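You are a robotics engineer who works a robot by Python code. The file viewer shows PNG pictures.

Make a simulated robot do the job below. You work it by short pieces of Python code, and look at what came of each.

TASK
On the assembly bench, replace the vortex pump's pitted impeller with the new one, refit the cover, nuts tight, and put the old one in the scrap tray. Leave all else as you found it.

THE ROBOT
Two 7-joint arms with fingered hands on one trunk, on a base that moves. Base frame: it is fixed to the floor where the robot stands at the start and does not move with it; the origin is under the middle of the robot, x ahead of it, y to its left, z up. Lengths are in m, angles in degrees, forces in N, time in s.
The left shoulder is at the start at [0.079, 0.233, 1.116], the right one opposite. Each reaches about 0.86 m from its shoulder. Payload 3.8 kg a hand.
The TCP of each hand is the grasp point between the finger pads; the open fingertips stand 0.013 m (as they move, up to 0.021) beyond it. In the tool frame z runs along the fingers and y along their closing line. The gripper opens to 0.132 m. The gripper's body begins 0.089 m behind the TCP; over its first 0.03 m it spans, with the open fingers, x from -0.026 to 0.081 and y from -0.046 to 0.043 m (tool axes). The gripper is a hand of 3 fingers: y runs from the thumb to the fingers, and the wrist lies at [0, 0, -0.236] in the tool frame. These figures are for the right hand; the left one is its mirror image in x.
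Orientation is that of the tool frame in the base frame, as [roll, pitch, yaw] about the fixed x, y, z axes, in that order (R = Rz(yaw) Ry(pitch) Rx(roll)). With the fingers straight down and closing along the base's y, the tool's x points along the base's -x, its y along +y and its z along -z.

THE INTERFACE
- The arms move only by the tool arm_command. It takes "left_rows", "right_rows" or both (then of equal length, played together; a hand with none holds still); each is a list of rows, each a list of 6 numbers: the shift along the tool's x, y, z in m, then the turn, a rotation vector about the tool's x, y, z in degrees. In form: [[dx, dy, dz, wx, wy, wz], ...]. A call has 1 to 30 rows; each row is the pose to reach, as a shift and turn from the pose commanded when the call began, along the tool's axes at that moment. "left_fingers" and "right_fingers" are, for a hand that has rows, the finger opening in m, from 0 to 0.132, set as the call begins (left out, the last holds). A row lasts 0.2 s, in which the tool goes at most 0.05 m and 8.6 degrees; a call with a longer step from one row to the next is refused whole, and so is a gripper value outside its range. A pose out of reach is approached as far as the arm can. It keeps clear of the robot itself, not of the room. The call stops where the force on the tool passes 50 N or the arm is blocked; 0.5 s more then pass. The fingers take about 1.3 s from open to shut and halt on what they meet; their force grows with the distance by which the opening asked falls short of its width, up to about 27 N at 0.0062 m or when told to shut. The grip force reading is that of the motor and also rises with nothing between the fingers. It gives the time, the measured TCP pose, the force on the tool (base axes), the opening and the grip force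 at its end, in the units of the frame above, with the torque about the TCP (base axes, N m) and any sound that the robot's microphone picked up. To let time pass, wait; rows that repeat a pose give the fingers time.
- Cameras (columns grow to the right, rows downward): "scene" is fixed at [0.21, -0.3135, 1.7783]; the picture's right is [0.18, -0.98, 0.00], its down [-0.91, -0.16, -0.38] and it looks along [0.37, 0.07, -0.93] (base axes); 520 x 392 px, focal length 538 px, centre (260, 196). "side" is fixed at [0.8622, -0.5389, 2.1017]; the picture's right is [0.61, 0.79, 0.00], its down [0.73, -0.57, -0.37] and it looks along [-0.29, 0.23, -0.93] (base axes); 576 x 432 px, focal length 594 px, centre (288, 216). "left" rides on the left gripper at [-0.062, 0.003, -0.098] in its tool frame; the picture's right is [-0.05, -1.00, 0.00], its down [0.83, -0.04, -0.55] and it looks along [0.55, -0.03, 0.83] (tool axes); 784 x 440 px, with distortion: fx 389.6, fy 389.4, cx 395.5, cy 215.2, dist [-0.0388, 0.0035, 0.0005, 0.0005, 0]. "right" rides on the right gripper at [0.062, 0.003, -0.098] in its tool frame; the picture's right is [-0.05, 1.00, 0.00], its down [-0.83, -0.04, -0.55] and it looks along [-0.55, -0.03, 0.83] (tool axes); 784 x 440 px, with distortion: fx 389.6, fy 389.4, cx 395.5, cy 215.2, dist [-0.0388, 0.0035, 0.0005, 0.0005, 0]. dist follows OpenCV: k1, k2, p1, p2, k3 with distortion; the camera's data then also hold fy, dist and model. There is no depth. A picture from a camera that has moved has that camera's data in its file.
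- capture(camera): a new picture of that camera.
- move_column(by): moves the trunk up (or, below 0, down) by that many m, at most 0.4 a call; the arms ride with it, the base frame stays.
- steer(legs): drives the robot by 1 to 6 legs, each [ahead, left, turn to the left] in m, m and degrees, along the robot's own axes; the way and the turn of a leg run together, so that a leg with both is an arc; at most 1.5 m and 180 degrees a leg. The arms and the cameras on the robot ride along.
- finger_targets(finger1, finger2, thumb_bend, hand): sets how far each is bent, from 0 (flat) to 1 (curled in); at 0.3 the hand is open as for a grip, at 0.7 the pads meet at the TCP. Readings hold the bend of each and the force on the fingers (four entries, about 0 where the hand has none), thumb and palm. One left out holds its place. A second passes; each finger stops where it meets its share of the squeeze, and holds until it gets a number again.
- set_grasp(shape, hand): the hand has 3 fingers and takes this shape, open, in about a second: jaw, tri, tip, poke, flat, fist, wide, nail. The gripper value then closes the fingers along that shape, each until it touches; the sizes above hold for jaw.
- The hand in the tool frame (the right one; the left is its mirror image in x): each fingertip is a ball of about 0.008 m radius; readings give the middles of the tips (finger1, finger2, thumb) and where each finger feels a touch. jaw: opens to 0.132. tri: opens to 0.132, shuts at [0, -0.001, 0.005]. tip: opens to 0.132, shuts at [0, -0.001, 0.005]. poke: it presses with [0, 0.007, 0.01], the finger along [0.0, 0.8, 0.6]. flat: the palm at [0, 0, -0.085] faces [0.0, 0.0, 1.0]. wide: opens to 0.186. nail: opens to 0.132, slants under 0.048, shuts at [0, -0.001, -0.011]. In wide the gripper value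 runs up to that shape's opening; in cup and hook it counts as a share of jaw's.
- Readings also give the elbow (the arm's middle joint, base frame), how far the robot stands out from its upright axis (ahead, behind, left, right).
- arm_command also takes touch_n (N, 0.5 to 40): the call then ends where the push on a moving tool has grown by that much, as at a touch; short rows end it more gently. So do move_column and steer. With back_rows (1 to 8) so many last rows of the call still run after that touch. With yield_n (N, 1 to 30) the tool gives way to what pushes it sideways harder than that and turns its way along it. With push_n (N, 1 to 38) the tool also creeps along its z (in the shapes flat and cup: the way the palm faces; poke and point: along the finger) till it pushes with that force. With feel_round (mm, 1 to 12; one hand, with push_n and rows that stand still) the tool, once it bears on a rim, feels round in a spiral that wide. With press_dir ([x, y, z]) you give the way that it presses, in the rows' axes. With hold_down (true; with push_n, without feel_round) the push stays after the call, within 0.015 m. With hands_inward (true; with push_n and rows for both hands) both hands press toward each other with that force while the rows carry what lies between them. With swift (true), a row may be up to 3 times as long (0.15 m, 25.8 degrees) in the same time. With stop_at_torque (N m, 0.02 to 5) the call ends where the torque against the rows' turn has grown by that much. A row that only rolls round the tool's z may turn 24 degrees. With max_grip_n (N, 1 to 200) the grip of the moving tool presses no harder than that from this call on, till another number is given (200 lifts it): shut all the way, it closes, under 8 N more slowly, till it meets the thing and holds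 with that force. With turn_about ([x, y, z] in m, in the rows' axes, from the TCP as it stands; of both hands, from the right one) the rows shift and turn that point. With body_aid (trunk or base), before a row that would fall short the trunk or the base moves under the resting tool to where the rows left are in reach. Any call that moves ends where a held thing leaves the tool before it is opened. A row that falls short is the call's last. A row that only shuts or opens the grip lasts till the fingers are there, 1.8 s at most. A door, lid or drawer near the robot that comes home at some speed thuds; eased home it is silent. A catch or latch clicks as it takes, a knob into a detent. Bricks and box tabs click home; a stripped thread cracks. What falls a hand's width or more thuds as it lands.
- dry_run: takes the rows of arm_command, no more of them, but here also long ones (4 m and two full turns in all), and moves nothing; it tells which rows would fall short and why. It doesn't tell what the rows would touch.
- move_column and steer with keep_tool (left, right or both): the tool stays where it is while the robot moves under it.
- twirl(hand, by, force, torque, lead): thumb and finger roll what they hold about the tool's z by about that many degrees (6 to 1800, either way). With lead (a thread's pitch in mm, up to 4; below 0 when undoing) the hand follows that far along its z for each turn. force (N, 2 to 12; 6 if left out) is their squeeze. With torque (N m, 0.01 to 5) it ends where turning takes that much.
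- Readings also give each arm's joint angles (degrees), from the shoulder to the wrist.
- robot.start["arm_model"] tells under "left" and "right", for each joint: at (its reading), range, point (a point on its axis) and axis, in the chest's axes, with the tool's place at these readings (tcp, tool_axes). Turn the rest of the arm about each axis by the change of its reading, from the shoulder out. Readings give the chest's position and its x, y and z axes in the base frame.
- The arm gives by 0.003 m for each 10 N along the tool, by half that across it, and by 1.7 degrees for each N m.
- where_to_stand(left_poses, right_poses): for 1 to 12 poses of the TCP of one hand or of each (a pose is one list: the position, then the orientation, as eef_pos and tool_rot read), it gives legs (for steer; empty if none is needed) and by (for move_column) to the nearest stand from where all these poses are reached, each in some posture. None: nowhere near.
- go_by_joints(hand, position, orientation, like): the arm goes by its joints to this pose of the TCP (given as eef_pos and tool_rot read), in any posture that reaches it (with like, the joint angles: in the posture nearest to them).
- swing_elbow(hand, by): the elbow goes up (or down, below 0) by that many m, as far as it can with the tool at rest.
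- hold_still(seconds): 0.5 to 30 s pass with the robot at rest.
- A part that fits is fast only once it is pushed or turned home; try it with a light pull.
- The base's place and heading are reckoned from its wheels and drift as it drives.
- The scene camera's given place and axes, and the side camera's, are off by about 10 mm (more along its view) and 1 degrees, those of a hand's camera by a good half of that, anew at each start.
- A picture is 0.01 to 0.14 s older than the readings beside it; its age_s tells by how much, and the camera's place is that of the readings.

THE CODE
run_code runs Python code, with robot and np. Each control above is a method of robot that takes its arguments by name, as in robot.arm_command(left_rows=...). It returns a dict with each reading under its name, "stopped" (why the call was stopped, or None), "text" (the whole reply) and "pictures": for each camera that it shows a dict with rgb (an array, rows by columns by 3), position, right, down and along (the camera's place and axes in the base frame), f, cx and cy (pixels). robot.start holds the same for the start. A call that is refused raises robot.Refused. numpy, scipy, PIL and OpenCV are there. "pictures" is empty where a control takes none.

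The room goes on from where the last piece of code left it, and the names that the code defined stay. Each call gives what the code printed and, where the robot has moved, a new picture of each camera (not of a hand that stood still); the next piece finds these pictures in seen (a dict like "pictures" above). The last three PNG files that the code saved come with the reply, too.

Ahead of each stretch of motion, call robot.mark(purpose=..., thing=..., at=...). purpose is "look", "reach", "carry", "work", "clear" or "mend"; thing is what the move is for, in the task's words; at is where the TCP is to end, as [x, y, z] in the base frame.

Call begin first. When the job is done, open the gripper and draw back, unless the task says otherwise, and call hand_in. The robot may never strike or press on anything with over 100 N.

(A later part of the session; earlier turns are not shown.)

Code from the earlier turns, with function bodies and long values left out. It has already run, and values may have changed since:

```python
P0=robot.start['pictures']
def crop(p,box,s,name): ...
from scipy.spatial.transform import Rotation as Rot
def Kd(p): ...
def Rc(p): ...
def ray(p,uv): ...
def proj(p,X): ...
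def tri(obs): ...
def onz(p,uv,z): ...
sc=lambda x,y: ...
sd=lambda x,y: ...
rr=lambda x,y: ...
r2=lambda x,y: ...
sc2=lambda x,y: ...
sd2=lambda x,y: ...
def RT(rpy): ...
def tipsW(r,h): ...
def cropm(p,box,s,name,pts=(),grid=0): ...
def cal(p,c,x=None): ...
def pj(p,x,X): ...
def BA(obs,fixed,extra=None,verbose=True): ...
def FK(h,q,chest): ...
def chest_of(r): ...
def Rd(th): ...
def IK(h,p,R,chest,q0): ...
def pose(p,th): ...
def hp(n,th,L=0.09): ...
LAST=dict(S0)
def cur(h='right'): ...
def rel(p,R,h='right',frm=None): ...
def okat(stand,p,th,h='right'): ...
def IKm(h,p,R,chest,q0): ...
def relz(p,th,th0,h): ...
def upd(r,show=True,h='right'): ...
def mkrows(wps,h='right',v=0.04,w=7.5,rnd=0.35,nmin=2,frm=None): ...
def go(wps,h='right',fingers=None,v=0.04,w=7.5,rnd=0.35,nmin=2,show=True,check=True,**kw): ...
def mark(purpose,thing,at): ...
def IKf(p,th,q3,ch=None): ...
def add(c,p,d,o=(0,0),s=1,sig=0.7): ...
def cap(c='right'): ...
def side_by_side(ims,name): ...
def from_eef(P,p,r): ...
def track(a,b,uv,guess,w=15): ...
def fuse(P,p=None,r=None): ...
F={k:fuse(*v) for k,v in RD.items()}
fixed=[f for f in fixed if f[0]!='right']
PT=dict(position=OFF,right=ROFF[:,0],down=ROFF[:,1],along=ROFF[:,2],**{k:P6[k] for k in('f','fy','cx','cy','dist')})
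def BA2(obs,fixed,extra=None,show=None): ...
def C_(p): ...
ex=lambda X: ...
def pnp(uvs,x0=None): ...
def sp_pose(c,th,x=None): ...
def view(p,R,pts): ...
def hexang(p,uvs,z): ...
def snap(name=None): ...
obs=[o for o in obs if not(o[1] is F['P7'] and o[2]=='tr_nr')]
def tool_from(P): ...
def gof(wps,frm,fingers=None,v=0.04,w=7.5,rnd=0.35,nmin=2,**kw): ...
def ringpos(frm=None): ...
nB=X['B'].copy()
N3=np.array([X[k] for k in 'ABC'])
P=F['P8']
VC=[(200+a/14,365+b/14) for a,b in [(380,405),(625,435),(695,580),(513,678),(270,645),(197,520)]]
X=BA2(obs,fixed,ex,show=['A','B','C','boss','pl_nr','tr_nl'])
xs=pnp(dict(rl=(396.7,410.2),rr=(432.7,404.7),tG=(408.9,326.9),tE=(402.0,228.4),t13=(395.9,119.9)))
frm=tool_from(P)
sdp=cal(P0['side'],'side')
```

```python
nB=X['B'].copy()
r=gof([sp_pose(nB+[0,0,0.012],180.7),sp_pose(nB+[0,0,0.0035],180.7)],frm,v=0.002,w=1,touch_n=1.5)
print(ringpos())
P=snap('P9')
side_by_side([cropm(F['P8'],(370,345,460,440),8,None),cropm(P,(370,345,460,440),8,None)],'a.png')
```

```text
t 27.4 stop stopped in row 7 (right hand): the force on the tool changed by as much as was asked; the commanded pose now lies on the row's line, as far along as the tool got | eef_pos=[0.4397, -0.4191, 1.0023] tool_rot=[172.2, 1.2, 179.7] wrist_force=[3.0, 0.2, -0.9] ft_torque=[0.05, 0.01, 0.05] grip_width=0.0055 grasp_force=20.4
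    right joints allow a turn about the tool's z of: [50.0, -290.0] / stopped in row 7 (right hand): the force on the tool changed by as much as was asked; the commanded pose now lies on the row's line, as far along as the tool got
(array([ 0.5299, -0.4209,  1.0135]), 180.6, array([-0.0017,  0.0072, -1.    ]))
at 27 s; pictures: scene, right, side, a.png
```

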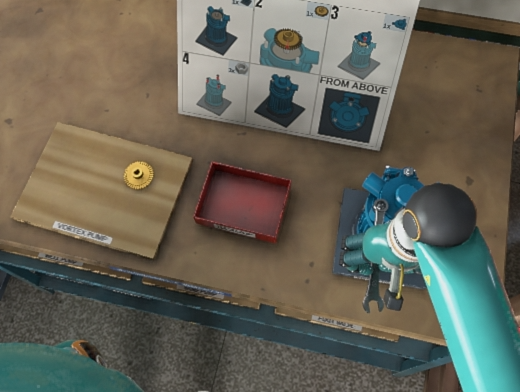

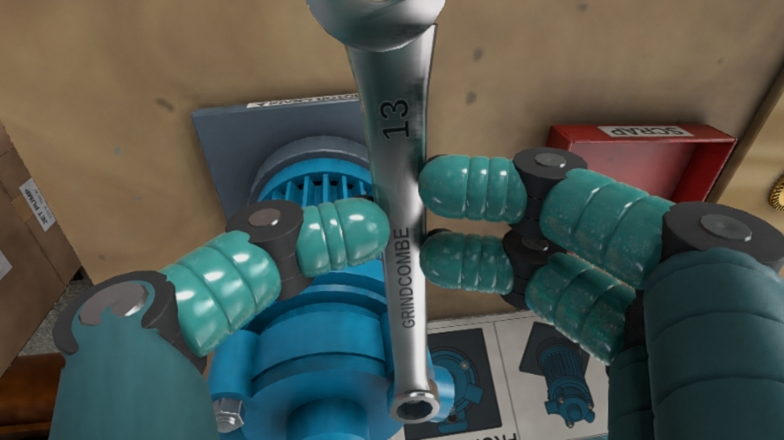

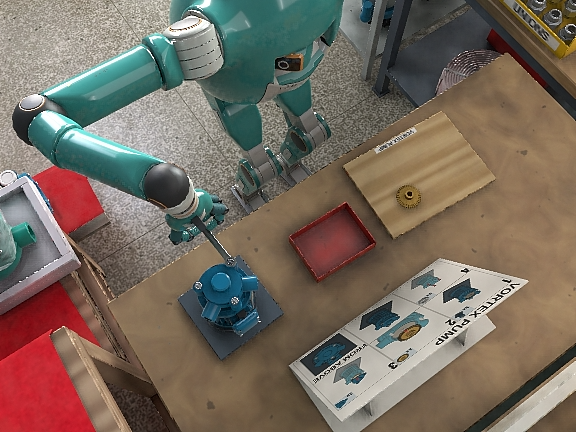

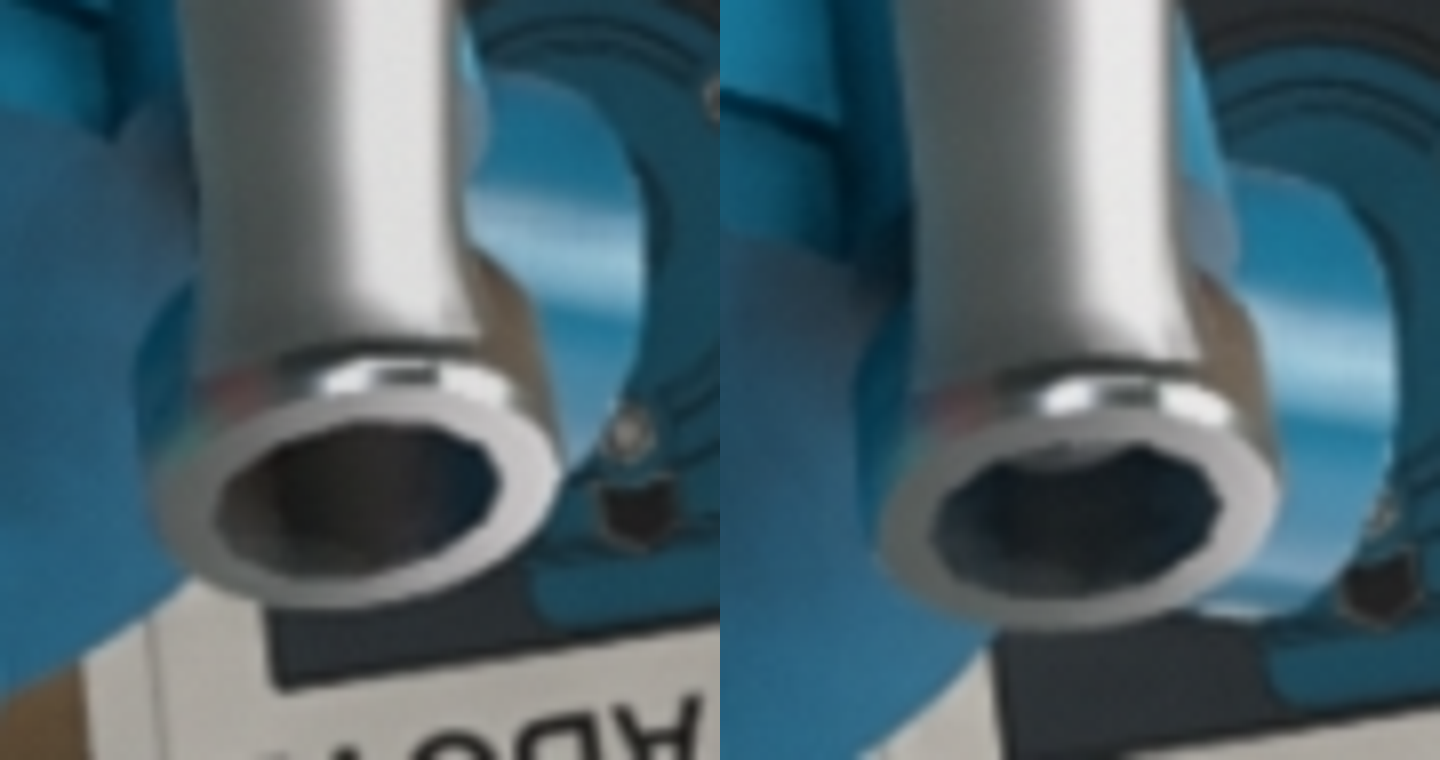

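```python
def step(d,dth=0,n=3,hold=0,pivot=None,**kw):
    # shift d in base axes, turn dth about the vertical through pivot (tool frame point)
    p,R=cur(); rows=[]
    pv=np.zeros(3) if pivot is None else np.array(pivot)
    for t in list(np.linspace(0,1,n+1)[1:])+[1]*hold:
        Rn=RT([0,0,dth*t])@R; pn=p+R@pv+np.array(d)*t-Rn@pv
        rows.append(rel(pn,Rn))
    return upd(robot.arm_command(right_rows=rows,**kw))
r=step([0.0006,0,-0.003],n=3,hold=2)
print(ringpos(),r['right_finger forces'])
P=snap('P10')
side_by_side([cropm(F['P9'],(370,345,460,440),8,None),cropm(P,(370,345,460,440),8,None)],'a.png')
```

```text
t 28.4 stop None | eef_pos=[0.4401, -0.4179, 0.9996] tool_rot=[172.2, 1.2, 179.7] wrist_force=[-0.3, 0.4, -1.1] ft_torque=[0.04, -0.04, -0.01] grip_width=0.0055 grasp_force=20.1
    right joints allow a turn about the tool's z of: [50.0, -290.0]
(array([ 0.5303, -0.4197,  1.0108]), 180.6, array([-0.0017,  0.0072, -1.    ])) [8.3, 8.7, 0.1, 0.1, 24.4, 0.0]
at 28 s; pictures: scene, side, a.png
```

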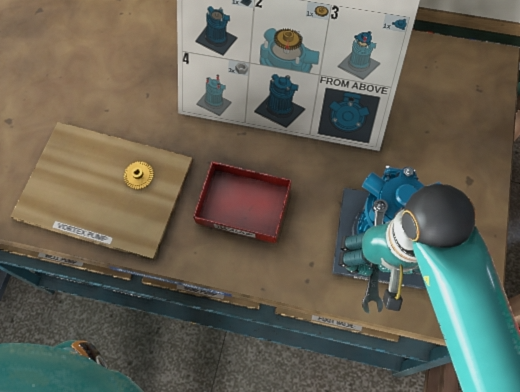

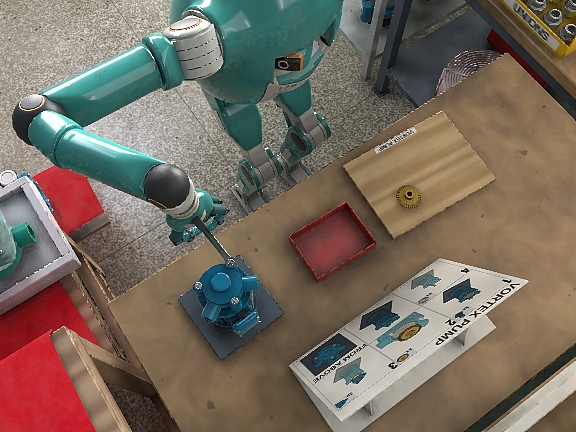

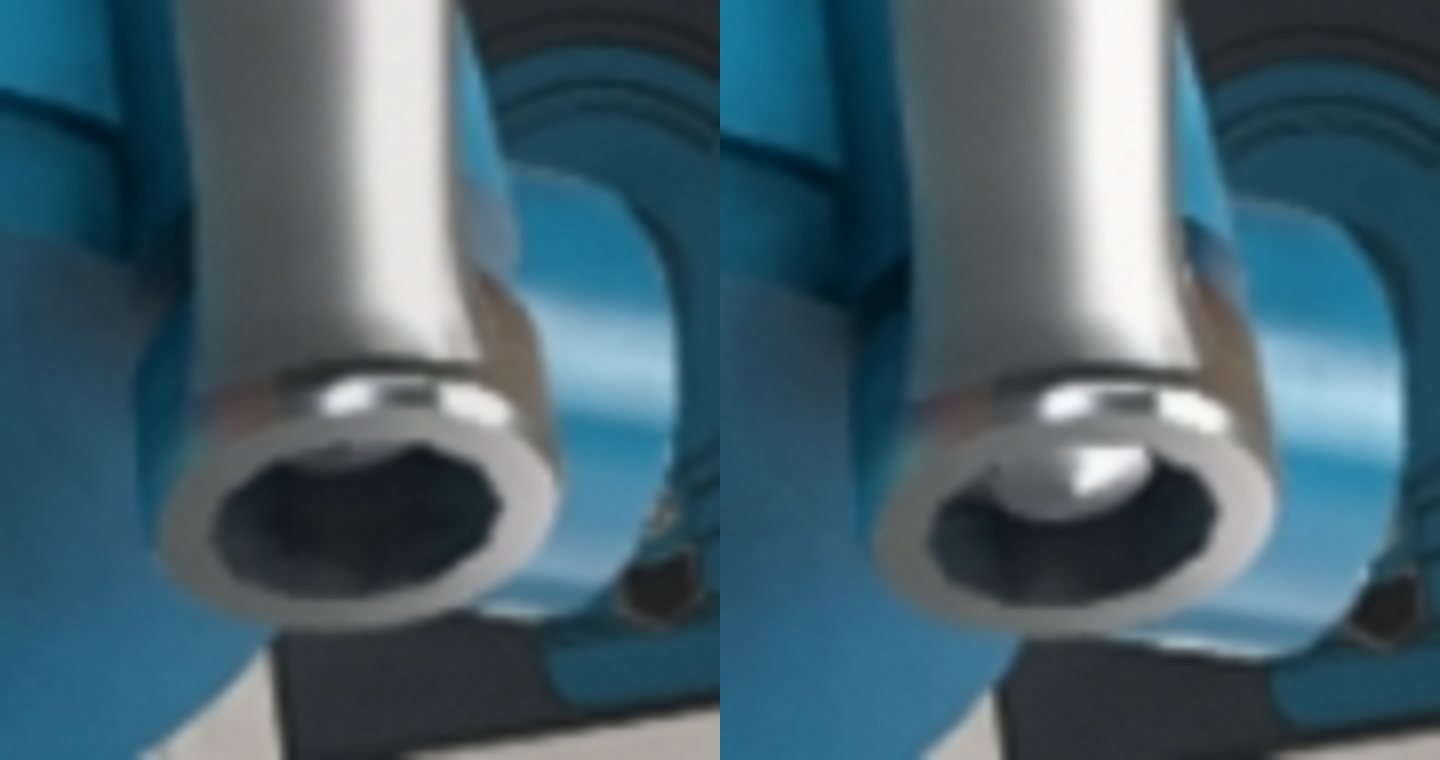

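```python
PIV=np.array([-0.0904,-0.0003,-0.006])
def nut_torque(r=None):
    r=r or LAST; p,R=cur(); arm=-(R@PIV); f=np.array(r['right_wrist_force']); return round(float(np.cross(arm,f)[2]+r['right_ft_torque'][2]),2)
mark('work','near-left nut, loosen with the spanner',sp_pose(nB+[0,0,0.002],215)[0])
for i in range(4):
    r=step([0,0,-0.0007 if i==0 else 0],4,n=2,pivot=PIV)
    print('   heading',ringpos()[1],'torque',nut_torque(),r['right_finger forces'],r['right_fingertips'])
    if abs(nut_torque())>1.3: break
P=snap('P11')
side_by_side([cropm(F['P10'],(370,345,460,440),8,None),cropm(P,(370,345,460,440),8,None)],'a.png')
```

```text
t 29.2 stop None | eef_pos=[0.441, -0.4241, 0.9993] tool_rot=[172.2, 1.2, -176.5] wrist_force=[0.5, 1.2, 0.5] ft_torque=[0.0, -0.03, -0.03] grip_width=0.0055 grasp_force=20.5
    right joints allow a turn about the tool's z of: [60.0, -280.0]
   heading 184.4 torque -0.14 [8.6, 8.6, 0.0, 0.0, 24.6, 0.1] [[0.0114, 0.0095, -0.0098], [-0.0125, 0.01, -0.011], [0.0001, -0.0142, -0.0124]]
t 30.0 stop None | eef_pos=[0.4421, -0.431, 0.9999] tool_rot=[172.6, 1.0, -172.2] wrist_force=[1.9, -0.3, 0.2] ft_torque=[0.0, -0.05, -0.06] grip_width=0.0055 grasp_force=19.8
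    right joints allow a turn about the tool's z of: [60.0, -280.0]
   heading 188.7 torque -0.01 [8.8, 8.4, 0.0, 0.1, 25.5, 0.1] [[0.0114, 0.0095, -0.0098], [-0.0125, 0.01, -0.011], [0.0001, -0.0142, -0.0124]]
t 30.7 stop None | eef_pos=[0.4416, -0.4378, 0.9993] tool_rot=[172.4, 1.4, -168.3] wrist_force=[3.3, 0.6, 1.3] ft_torque=[0.0, -0.01, -0.04] grip_width=0.0055 grasp_force=20.9
    right joints allow a turn about the tool's z of: [70.0, -270.0]
   heading 192.6 torque -0.04 [8.5, 8.8, 0.0, 0.0, 25.3, 0.0] [[0.0114, 0.0095, -0.0098], [-0.0125, 0.01, -0.011], [0.0001, -0.0142, -0.0124]]
t 31.4 stop None | eef_pos=[0.4424, -0.4434, 0.9989] tool_rot=[172.4, 1.4, -164.4] wrist_force=[1.5, -0.8, 0.2] ft_torque=[0.02, -0.04, -0.09] grip_width=0.0055 grasp_force=20.0
    right joints allow a turn about the tool's z of: [70.0, -270.0]
   heading 196.5 torque 0.01 [8.9, 8.2, 0.0, 0.0, 26.1, 0.0] [[0.0116, 0.0113, -0.0102], [-0.0125, 0.01, -0.011], [0.0001, -0.0142, -0.0124]]
at 31 s; pictures: scene, right, side, a.png
```

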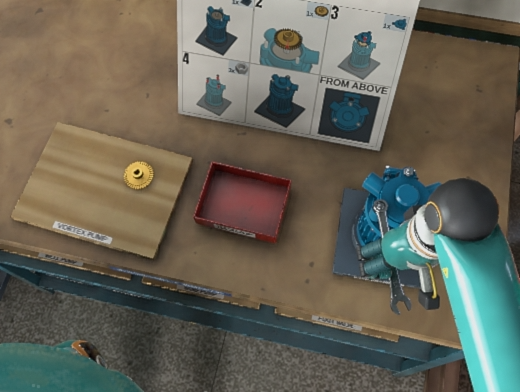

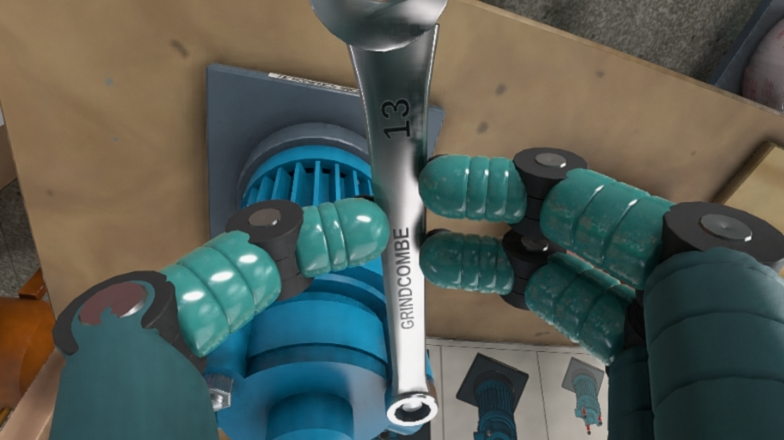

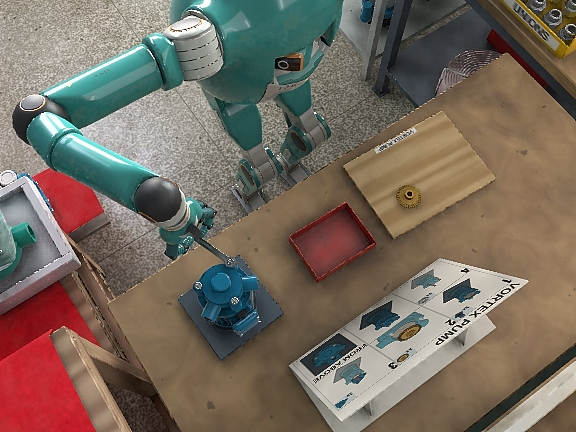

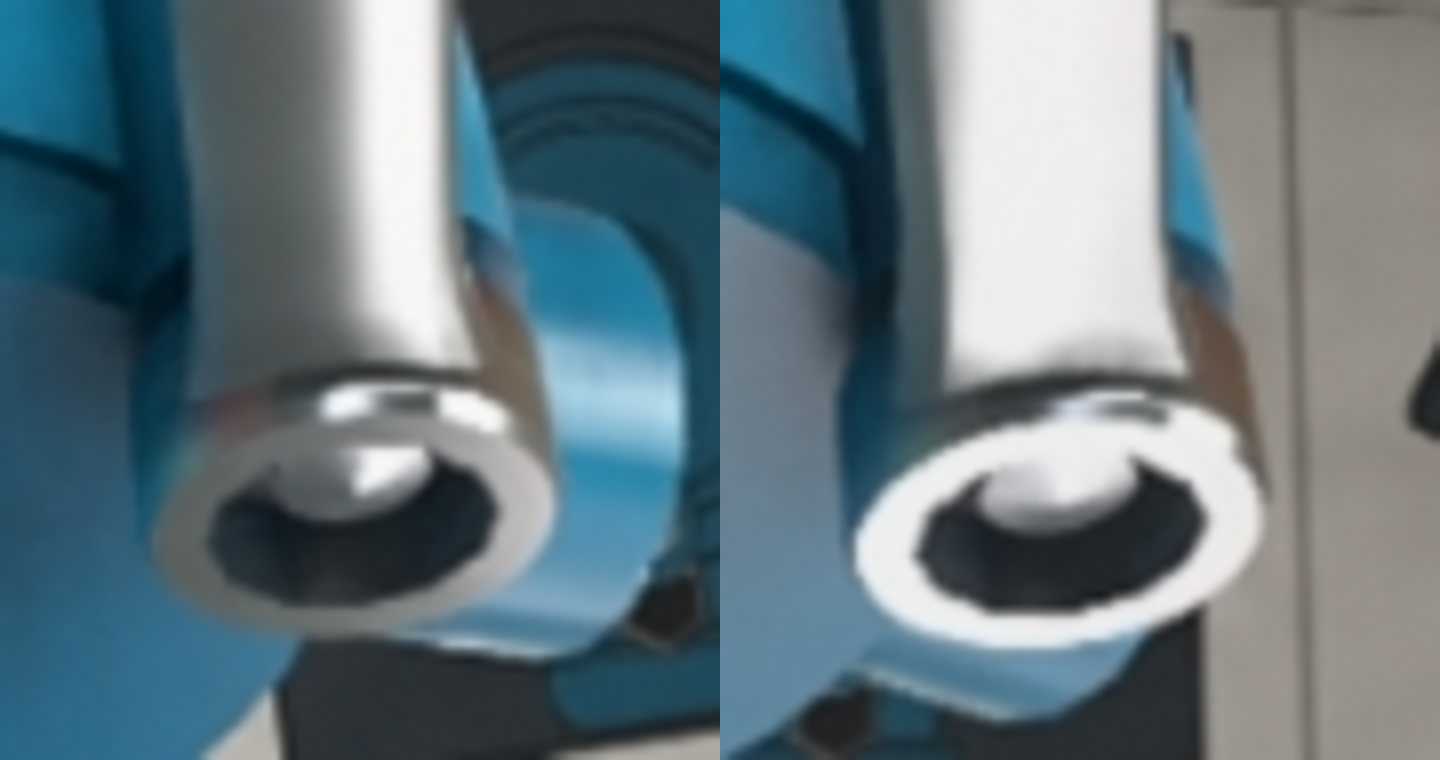

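```python
for i in range(3):
    r=step([0.0002,0,0.0002],7,n=2,pivot=PIV)
    print('   heading',ringpos()[1],'torque',nut_torque(),r['right_finger forces'])
    if abs(nut_torque())>0.8: break
P=snap('P12')
side_by_side([cropm(F['P11'],(370,345,460,440),8,None),cropm(P,(370,345,460,440),8,None)],'a.png')
cropm(cap('side'),(190,225,270,320),10,'b.png')
```

```text
t 32.3 stop None | eef_pos=[0.4472, -0.4532, 0.9999] tool_rot=[172.3, 1.2, -157.4] wrist_force=[1.3, -0.7, -0.7] ft_torque=[0.02, -0.04, -0.11] grip_width=0.0056 grasp_force=20.4
    right joints allow a turn about the tool's z of: [80.0, -260.0]
   heading 203.5 torque -0.01 [8.6, 8.3, 0.0, 0.0, 26.5, 0.0]
t 33.1 stop None | eef_pos=[0.4508, -0.4634, 0.9997] tool_rot=[172.3, 1.4, -150.5] wrist_force=[-1.0, -0.2, -1.3] ft_torque=[0.0, -0.04, -0.07] grip_width=0.0056 grasp_force=20.3
    right joints allow a turn about the tool's z of: [90.0, -250.0]
   heading 210.4 torque -0.1 [8.8, 7.7, 0.1, 0.0, 24.9, 0.0]
t 33.9 stop None | eef_pos=[0.4574, -0.4728, 1.0003] tool_rot=[172.3, 1.4, -143.6] wrist_force=[0.0, -0.2, -0.8] ft_torque=[-0.03, -0.01, -0.05] grip_width=0.0056 grasp_force=19.6
    right joints allow a turn about the tool's z of: [100.0, -240.0]
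   heading 217.3 torque -0.04 [9.2, 7.3, 0.1, 0.0, 25.1, 0.0]
at 34 s; pictures: scene, right, side, a.png, b.png
```

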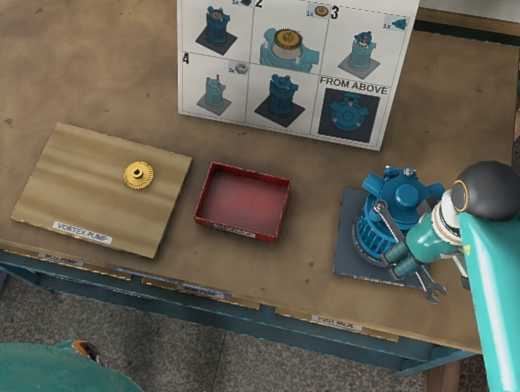

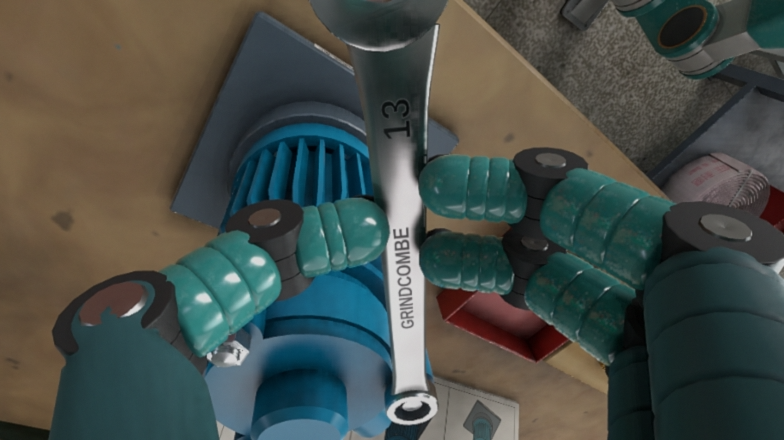

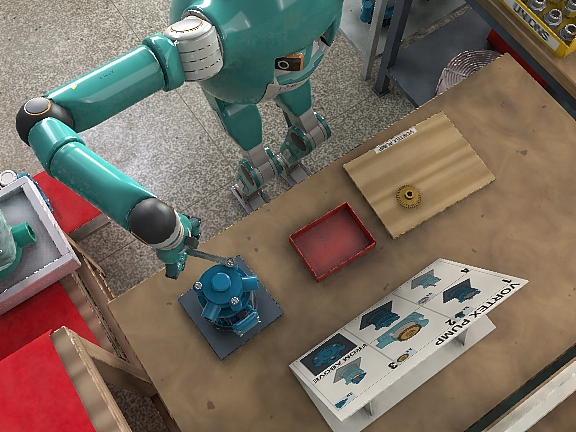

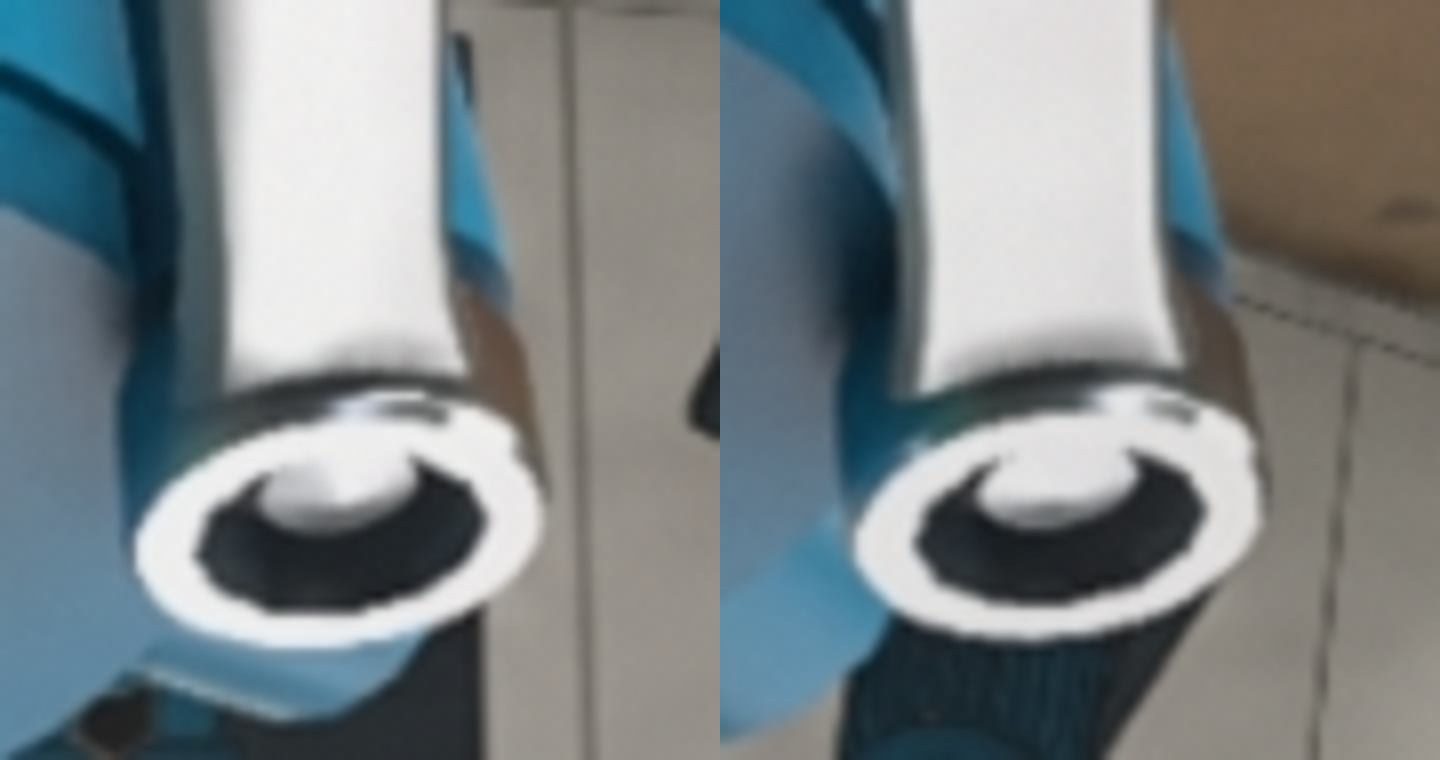

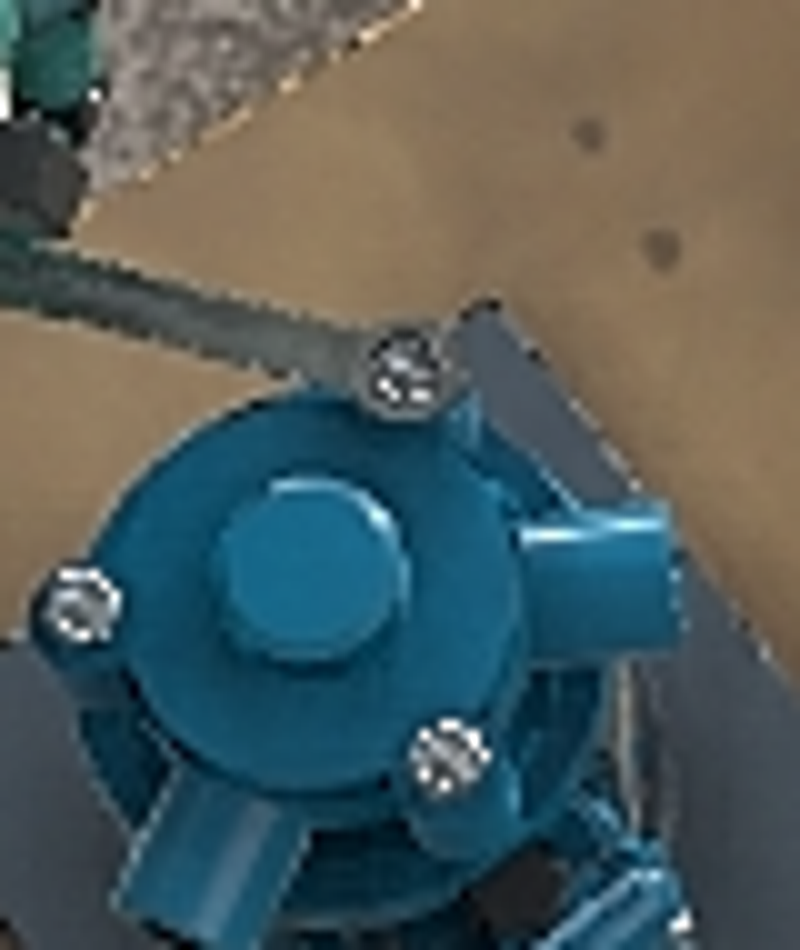

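```python
c,th,_=ringpos()
pm=sp_pose((0.524,-0.459,1.034),213)
mark('reach','near-right nut, with the spanner',sp_pose(X['C']+[0,0,0.003],210.5)[0])
r=go([sp_pose(c+[0,0,0.022],th),pm],v=0.012)
P=snap('P13')
N3=np.array([X[k] for k in 'ABC']); uv=proj(C_(P),N3); print(uv)
def zoom(P,uv,h=30,s=14,pts=()):
    x,y=int(round(uv[0]))-h,int(round(uv[1]))-h; print('origin',x,y,'scale',s); return cropm(P,(x,y,x+2*h,y+2*h),s,None,pts)
side_by_side([zoom(P,uv[1],pts=uv),zoom(P,uv[2],pts=uv)],'a.png')
side_by_side([cropm(P,(360,80,450,440),4,None),cropm(P,(380,365,450,440),10,None)],'b.png')
```

```text
t 35.6 stop None | eef_pos=[0.4463, -0.5051, 1.0204] tool_rot=[172.9, 1.0, -147.6] wrist_force=[0.3, -0.1, -1.0] ft_torque=[-0.01, 0.01, 0.01] grip_width=0.0055 grasp_force=19.9
    right joints allow a turn about the tool's z of: [100.0, -240.0]
[[337.8866 436.4192]
 [465.2813 381.655 ]
 [322.9333 347.3908]]
origin 435 352 scale 14
origin 293 317 scale 14
at 36 s; pictures: scene, right, side, a.png, b.png
```

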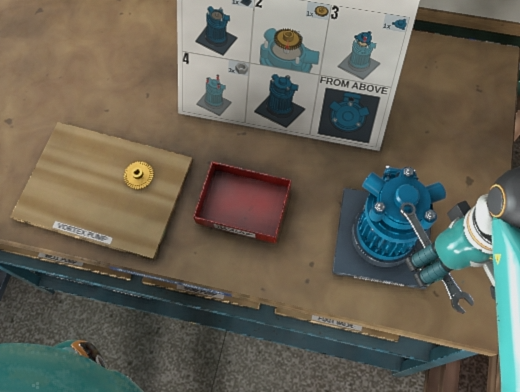

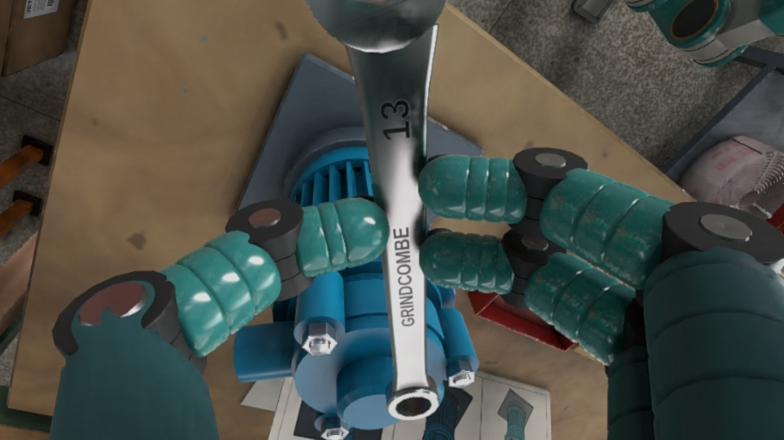

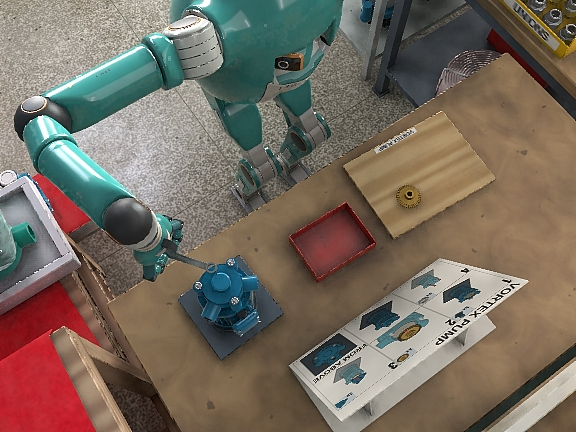

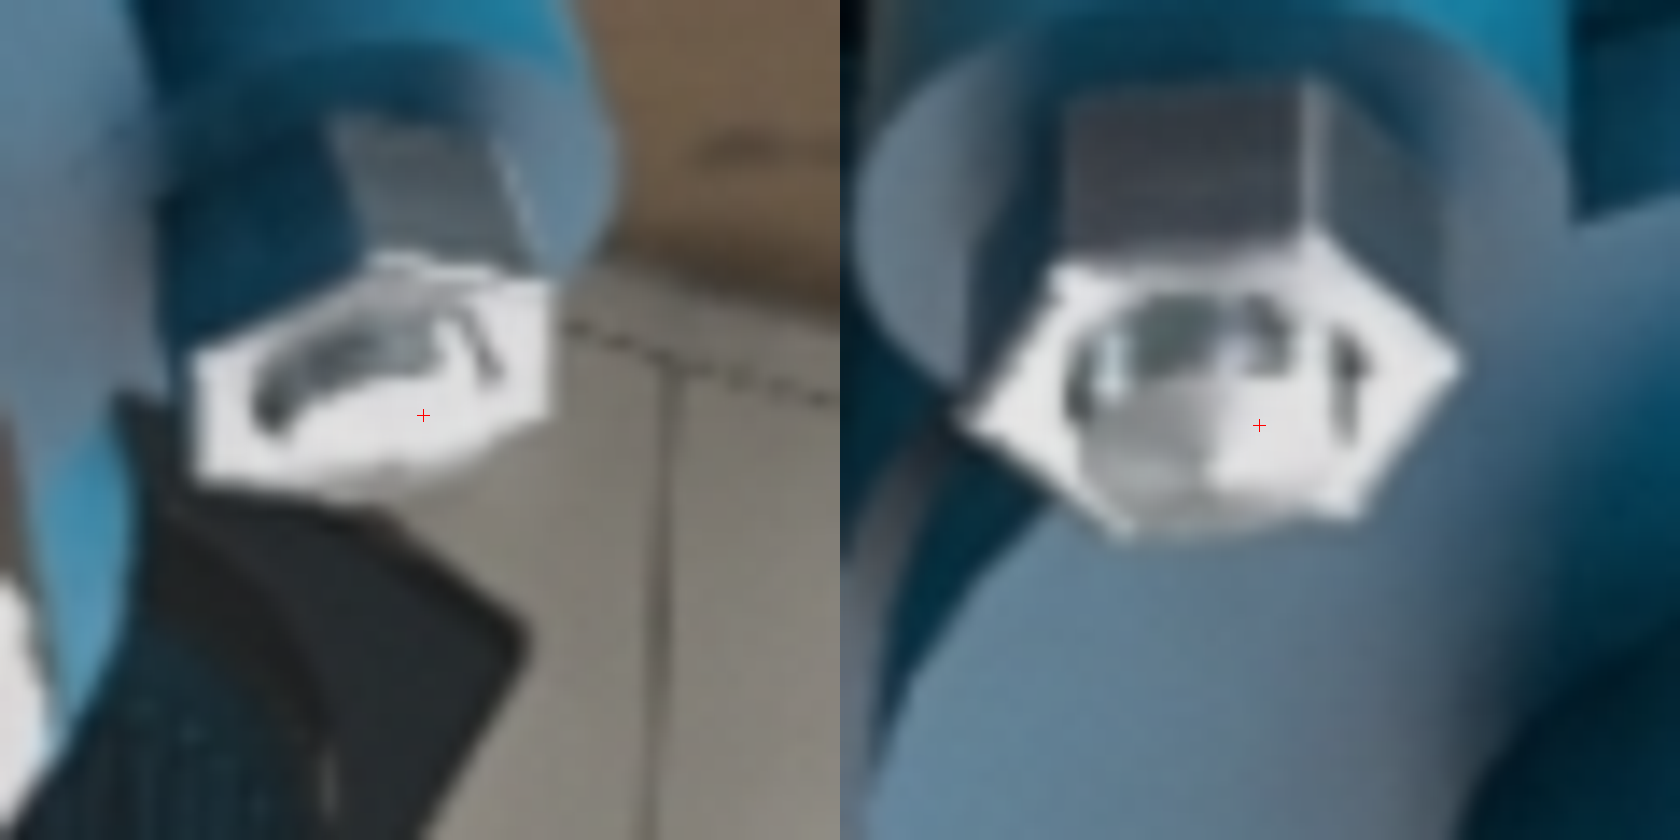

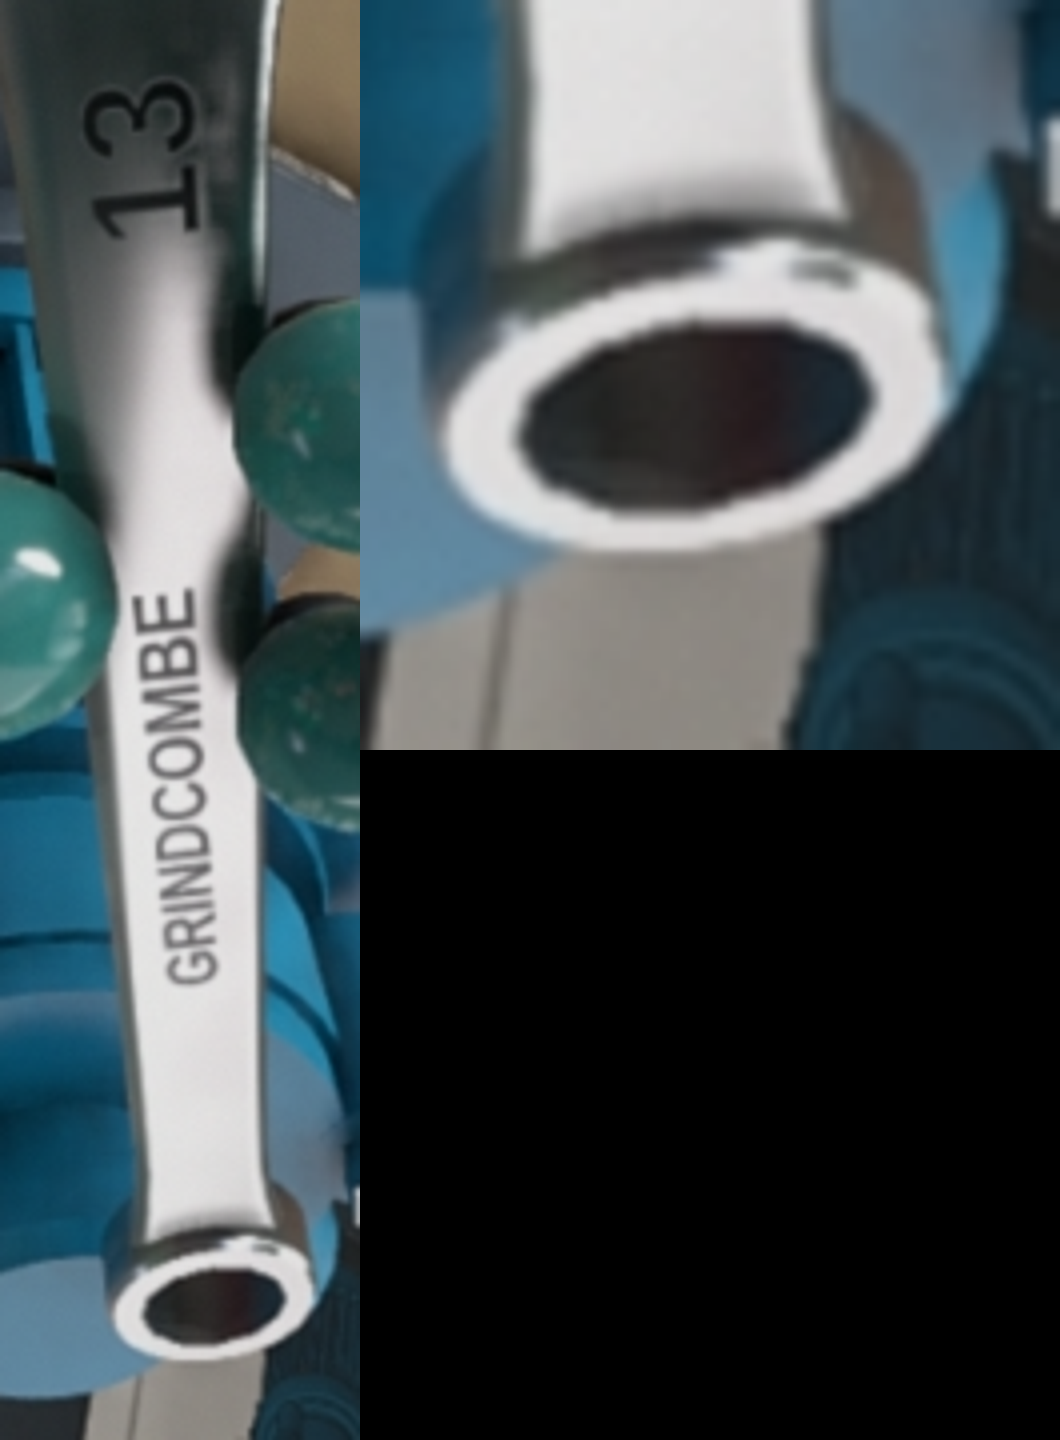

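```python
P=F['P13']
VB=[(435+a/14,352+b/14) for a,b in [(378,255),(555,283),(550,412),(368,503),(195,475),(190,352)]]
VC=[(293+a/14,317+b/14) for a,b in [(215,265),(475,232),(625,360),(520,515),(280,540),(120,420)]]
add('right',P,dict(B=np.mean(VB,0),C=np.mean(VC,0)),sig=0.3)
add('right',P,dict(pl_nr=(305.5,55),A=(335,434)),sig=1.2)
X=BA2(obs,fixed,ex,show=['A','B','C','boss','pl_nr']); print(P['h'][:3]*1000,np.degrees(P['h'][3:]))
print(hexang(C_(P),VB,X['B'][2]),hexang(C_(P),VC,X['C'][2]))
xs=pnp(dict(rl=(395.6,408.6),rr=(431.8,404.4),tG=(408.0,326.0),tE=(401.0,227.8),t13=(395.4,119.7)))
frm=tool_from(P); print(frm[0],ringpos(frm))
```

```text
scene [ 0.7456 -8.9166 -1.7787] [-0.196  -1.483   1.1116]
side [-1.9655  2.8132 -5.8111] [-0.2745  0.124   0.2326]
right [-4.5216  0.1037  0.4178] [-0.0835  0.3263 -0.0312]
A [ 0.597  -0.4595  1.0078] [0.3, 0.2, 0.5, 0.2, 0.1, 0.2]
B [ 0.531  -0.4208  1.0077] [0.3, 0.1, 0.4, 0.4, 0.1, 0.1]
C [ 0.5302 -0.4972  1.0078] [0.5, 0.3, 0.5, 0.8, 0.1, 0.1]
boss [ 0.5533 -0.4598  1.0184] [0.0, 0.7, 0.9, 0.5, 0.3]
pl_nr [ 0.4671 -0.5427  0.8152] [0.3, 0.4, 0.2, 0.4, 0.9, 0.9, 1.3]
tips [[0.5, -1.7], [-0.5, 0.2], [-0.4, 1.3]]
[ 0.29    0.406  -0.3834] [-0.0289  0.0245 -0.0216]
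(array([ 0.5311, -0.4208,  1.0077]), np.float64(35.13549102539429), np.float64(0.007756130948359194)) (array([ 0.5302, -0.4972,  1.0078]), np.float64(0.76527554337861), np.float64(0.0076936385218157885))
pnp [-90.5085  -0.5193  -8.9977] [ 5.2684  1.4209 -0.6954] [ 0.4 -0.1 -0.4  0.   0.1  0.1  0.   0.  -0.  -0.1]
[ 0.4465 -0.5056  1.0219] (array([ 0.5236, -0.4586,  1.0324]), 213.2, array([-0.0231,  0.0243, -0.9994]))
at 36 s; pictures: none, as the robot has not moved
```

```python
rd=[([0.4401,-0.4179,0.9996],[172.2,1.2,179.7]),([0.441,-0.4241,0.9993],[172.2,1.2,-176.5]),([0.4421,-0.431,0.9999],[172.6,1.0,-172.2]),([0.4416,-0.4378,0.9993],[172.4,1.4,-168.3]),([0.4424,-0.4434,0.9989],[172.4,1.4,-164.4]),([0.4472,-0.4532,0.9999],[172.3,1.2,-157.4]),([0.4508,-0.4634,0.9997],[172.3,1.4,-150.5]),([0.4574,-0.4728,1.0003],[172.3,1.4,-143.6])]
W=np.array([np.array(p)+RT(r)@np.array([-0.0905,-0.0011,-0.011]) for p,r in rd]); print(W.mean(0),W.std(0))
nC=X['C']+[-0.0003,0,0.0005]
r=gof([sp_pose(nC+[0,0,0.023],210.8),sp_pose(nC+[0,0,0.0135],210.8)],frm,v=0.012)
print(ringpos())
P=snap('P14'); uv=proj(C_(P),np.vstack([[X[k] for k in 'ABC'],X['boss']])); print(uv)
cropm(P,(370,345,460,440),8,'a.png',uv)
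```

```text
[ 0.5309 -0.4213  1.0124] [0.0006 0.0003 0.0004]
t 37.0 stop None | eef_pos=[0.4498, -0.5412, 1.0101] tool_rot=[174.6, 1.4, -150.1] wrist_force=[-0.9, 0.8, -0.5] ft_torque=[-0.04, 0.02, -0.01] grip_width=0.0055 grasp_force=19.9
    right joints allow a turn about the tool's z of: [100.0, -230.0]
(array([ 0.5287, -0.4974,  1.0212]), 210.7, array([-0.0009,  0.002 , -1.    ]))
[[413.1427 455.5297]
 [542.0631 404.3693]
 [411.0386 376.7068]
 [459.5076 437.5861]]
at 37 s; pictures: scene, right, side, a.png
```

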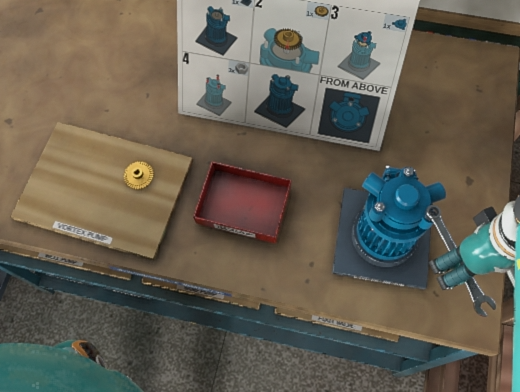

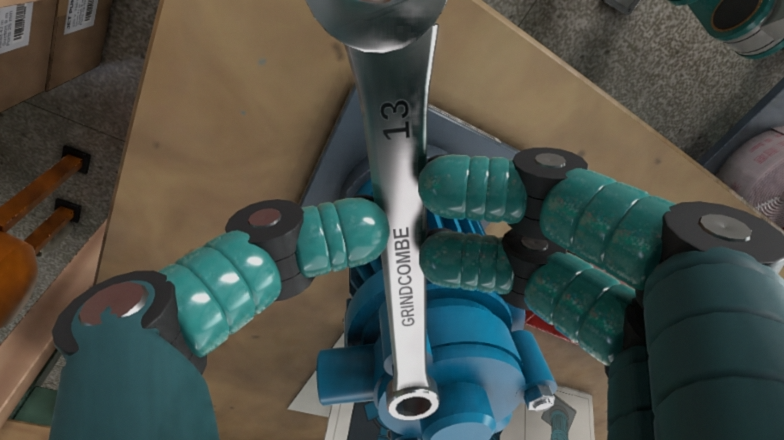

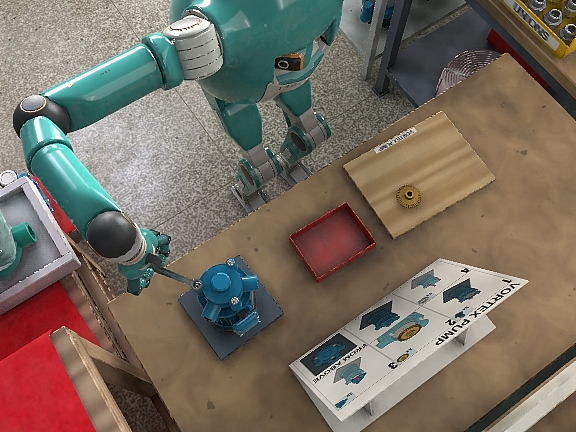

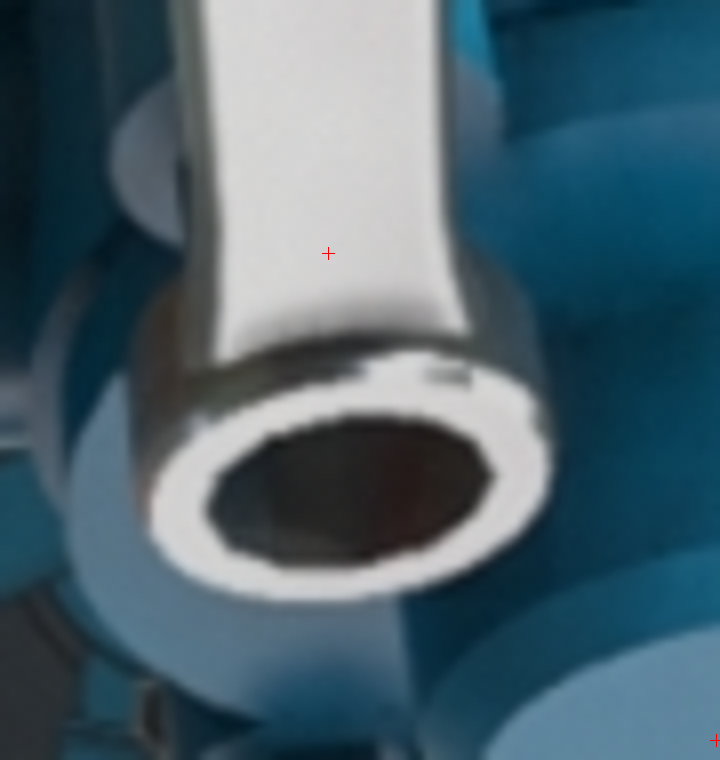

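```python
P=F['P14']
add('right',P,dict(B=(541.5,403.2)),sig=0.8)
X=BA2(obs,fixed,ex,show=['A','B','C']); frm=tool_from(P)
lug=onz(C_(P),(408.1,361.9),X['C'][2]-0.0065); print('lug',lug,'nut',X['C'],'ring',ringpos(frm))
```

```text
scene [ 0.8022 -9.0305 -1.8686] [-0.2044 -1.4847  1.1208]
side [-1.9137  3.1261 -5.9882] [-0.2628  0.1208  0.2324]
right [-4.5376  0.1078  0.387 ] [-0.0782  0.3294 -0.0043]
A [ 0.597  -0.4597  1.0077] [0.3, 0.2, 0.5, 0.2, 0.1, 0.2]
B [ 0.5311 -0.4209  1.0075] [0.3, 0.1, 0.4, 0.4, 0.1, 0.0, 0.2]
C [ 0.5302 -0.4974  1.0077] [0.6, 0.3, 0.5, 0.8, 0.1, 0.1]
tips [[0.5, -1.8], [-0.5, 0.2], [-0.4, 1.3]]
lug [ 0.5297 -0.4979  1.0012] nut [ 0.5302 -0.4974  1.0077] ring (array([ 0.5298, -0.4982,  1.0219]), 210.6, array([-0.0006,  0.0028, -1.    ]))
at 37 s; pictures: none, as the robot has not moved
```

```python
r=step([0.0002,0.0004,-0.0112],0.2,n=7,pivot=PIV,touch_n=2.5)
print(ringpos())
P=snap('P15')
cropm(P,(370,345,460,440),8,'a.png')
```

```text
t 39.3 stop stopped in row 7 (right hand): the force on the tool changed by as much as was asked; the commanded pose now lies on the row's line, as far along as the tool got | eef_pos=[0.4518, -0.5409, 1.0005] tool_rot=[174.6, 1.7, -150.0] wrist_force=[-1.0, -1.3, 1.0] ft_torque=[0.09, -0.12, -0.01] grip_width=0.0058 grasp_force=19.7
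    right joints allow a turn about the tool's z of: [100.0, -230.0] / stopped in row 7 (right hand): the force on the tool changed by as much as was asked; the commanded pose now lies on the row's line, as far along as the tool got
(array([ 0.5306, -0.497 ,  1.0121]), 210.8, array([ 0.0037,  0.0046, -1.    ]))
at 39 s; pictures: scene, right, side, a.png
```

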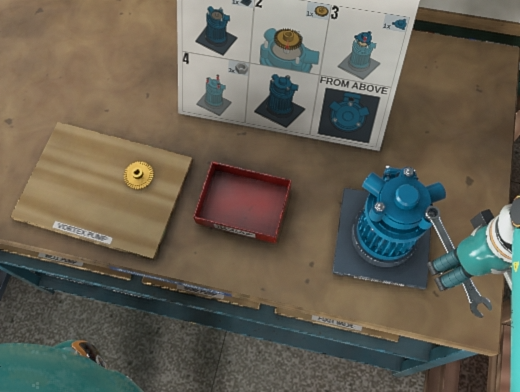

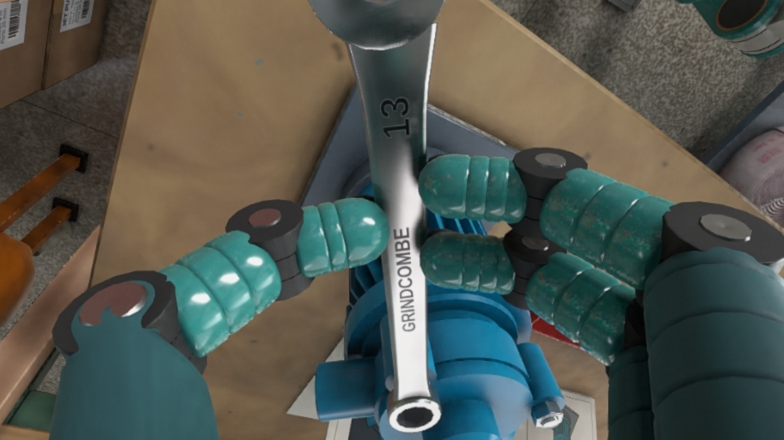

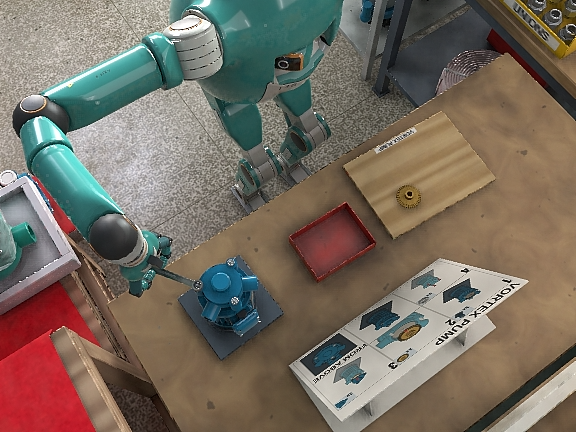

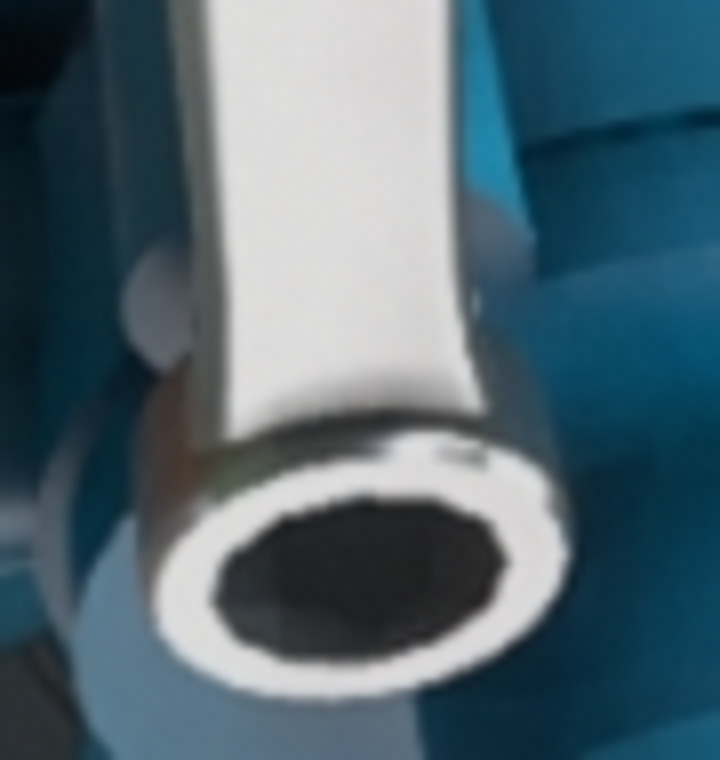

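```python
P=F['P15']; uv=proj(C_(P),X['B'])[0]
side_by_side([cropm(P,(360,80,450,440),4,None),zoom(P,uv,pts=[uv])],'a.png')
side_by_side([cropm(p,(180,268,216,304),20,None) for p in (P0['side'],cap('side'))],'b.png')
```

```text
origin 521 391 scale 14
at 39 s; pictures: a.png, b.png
```

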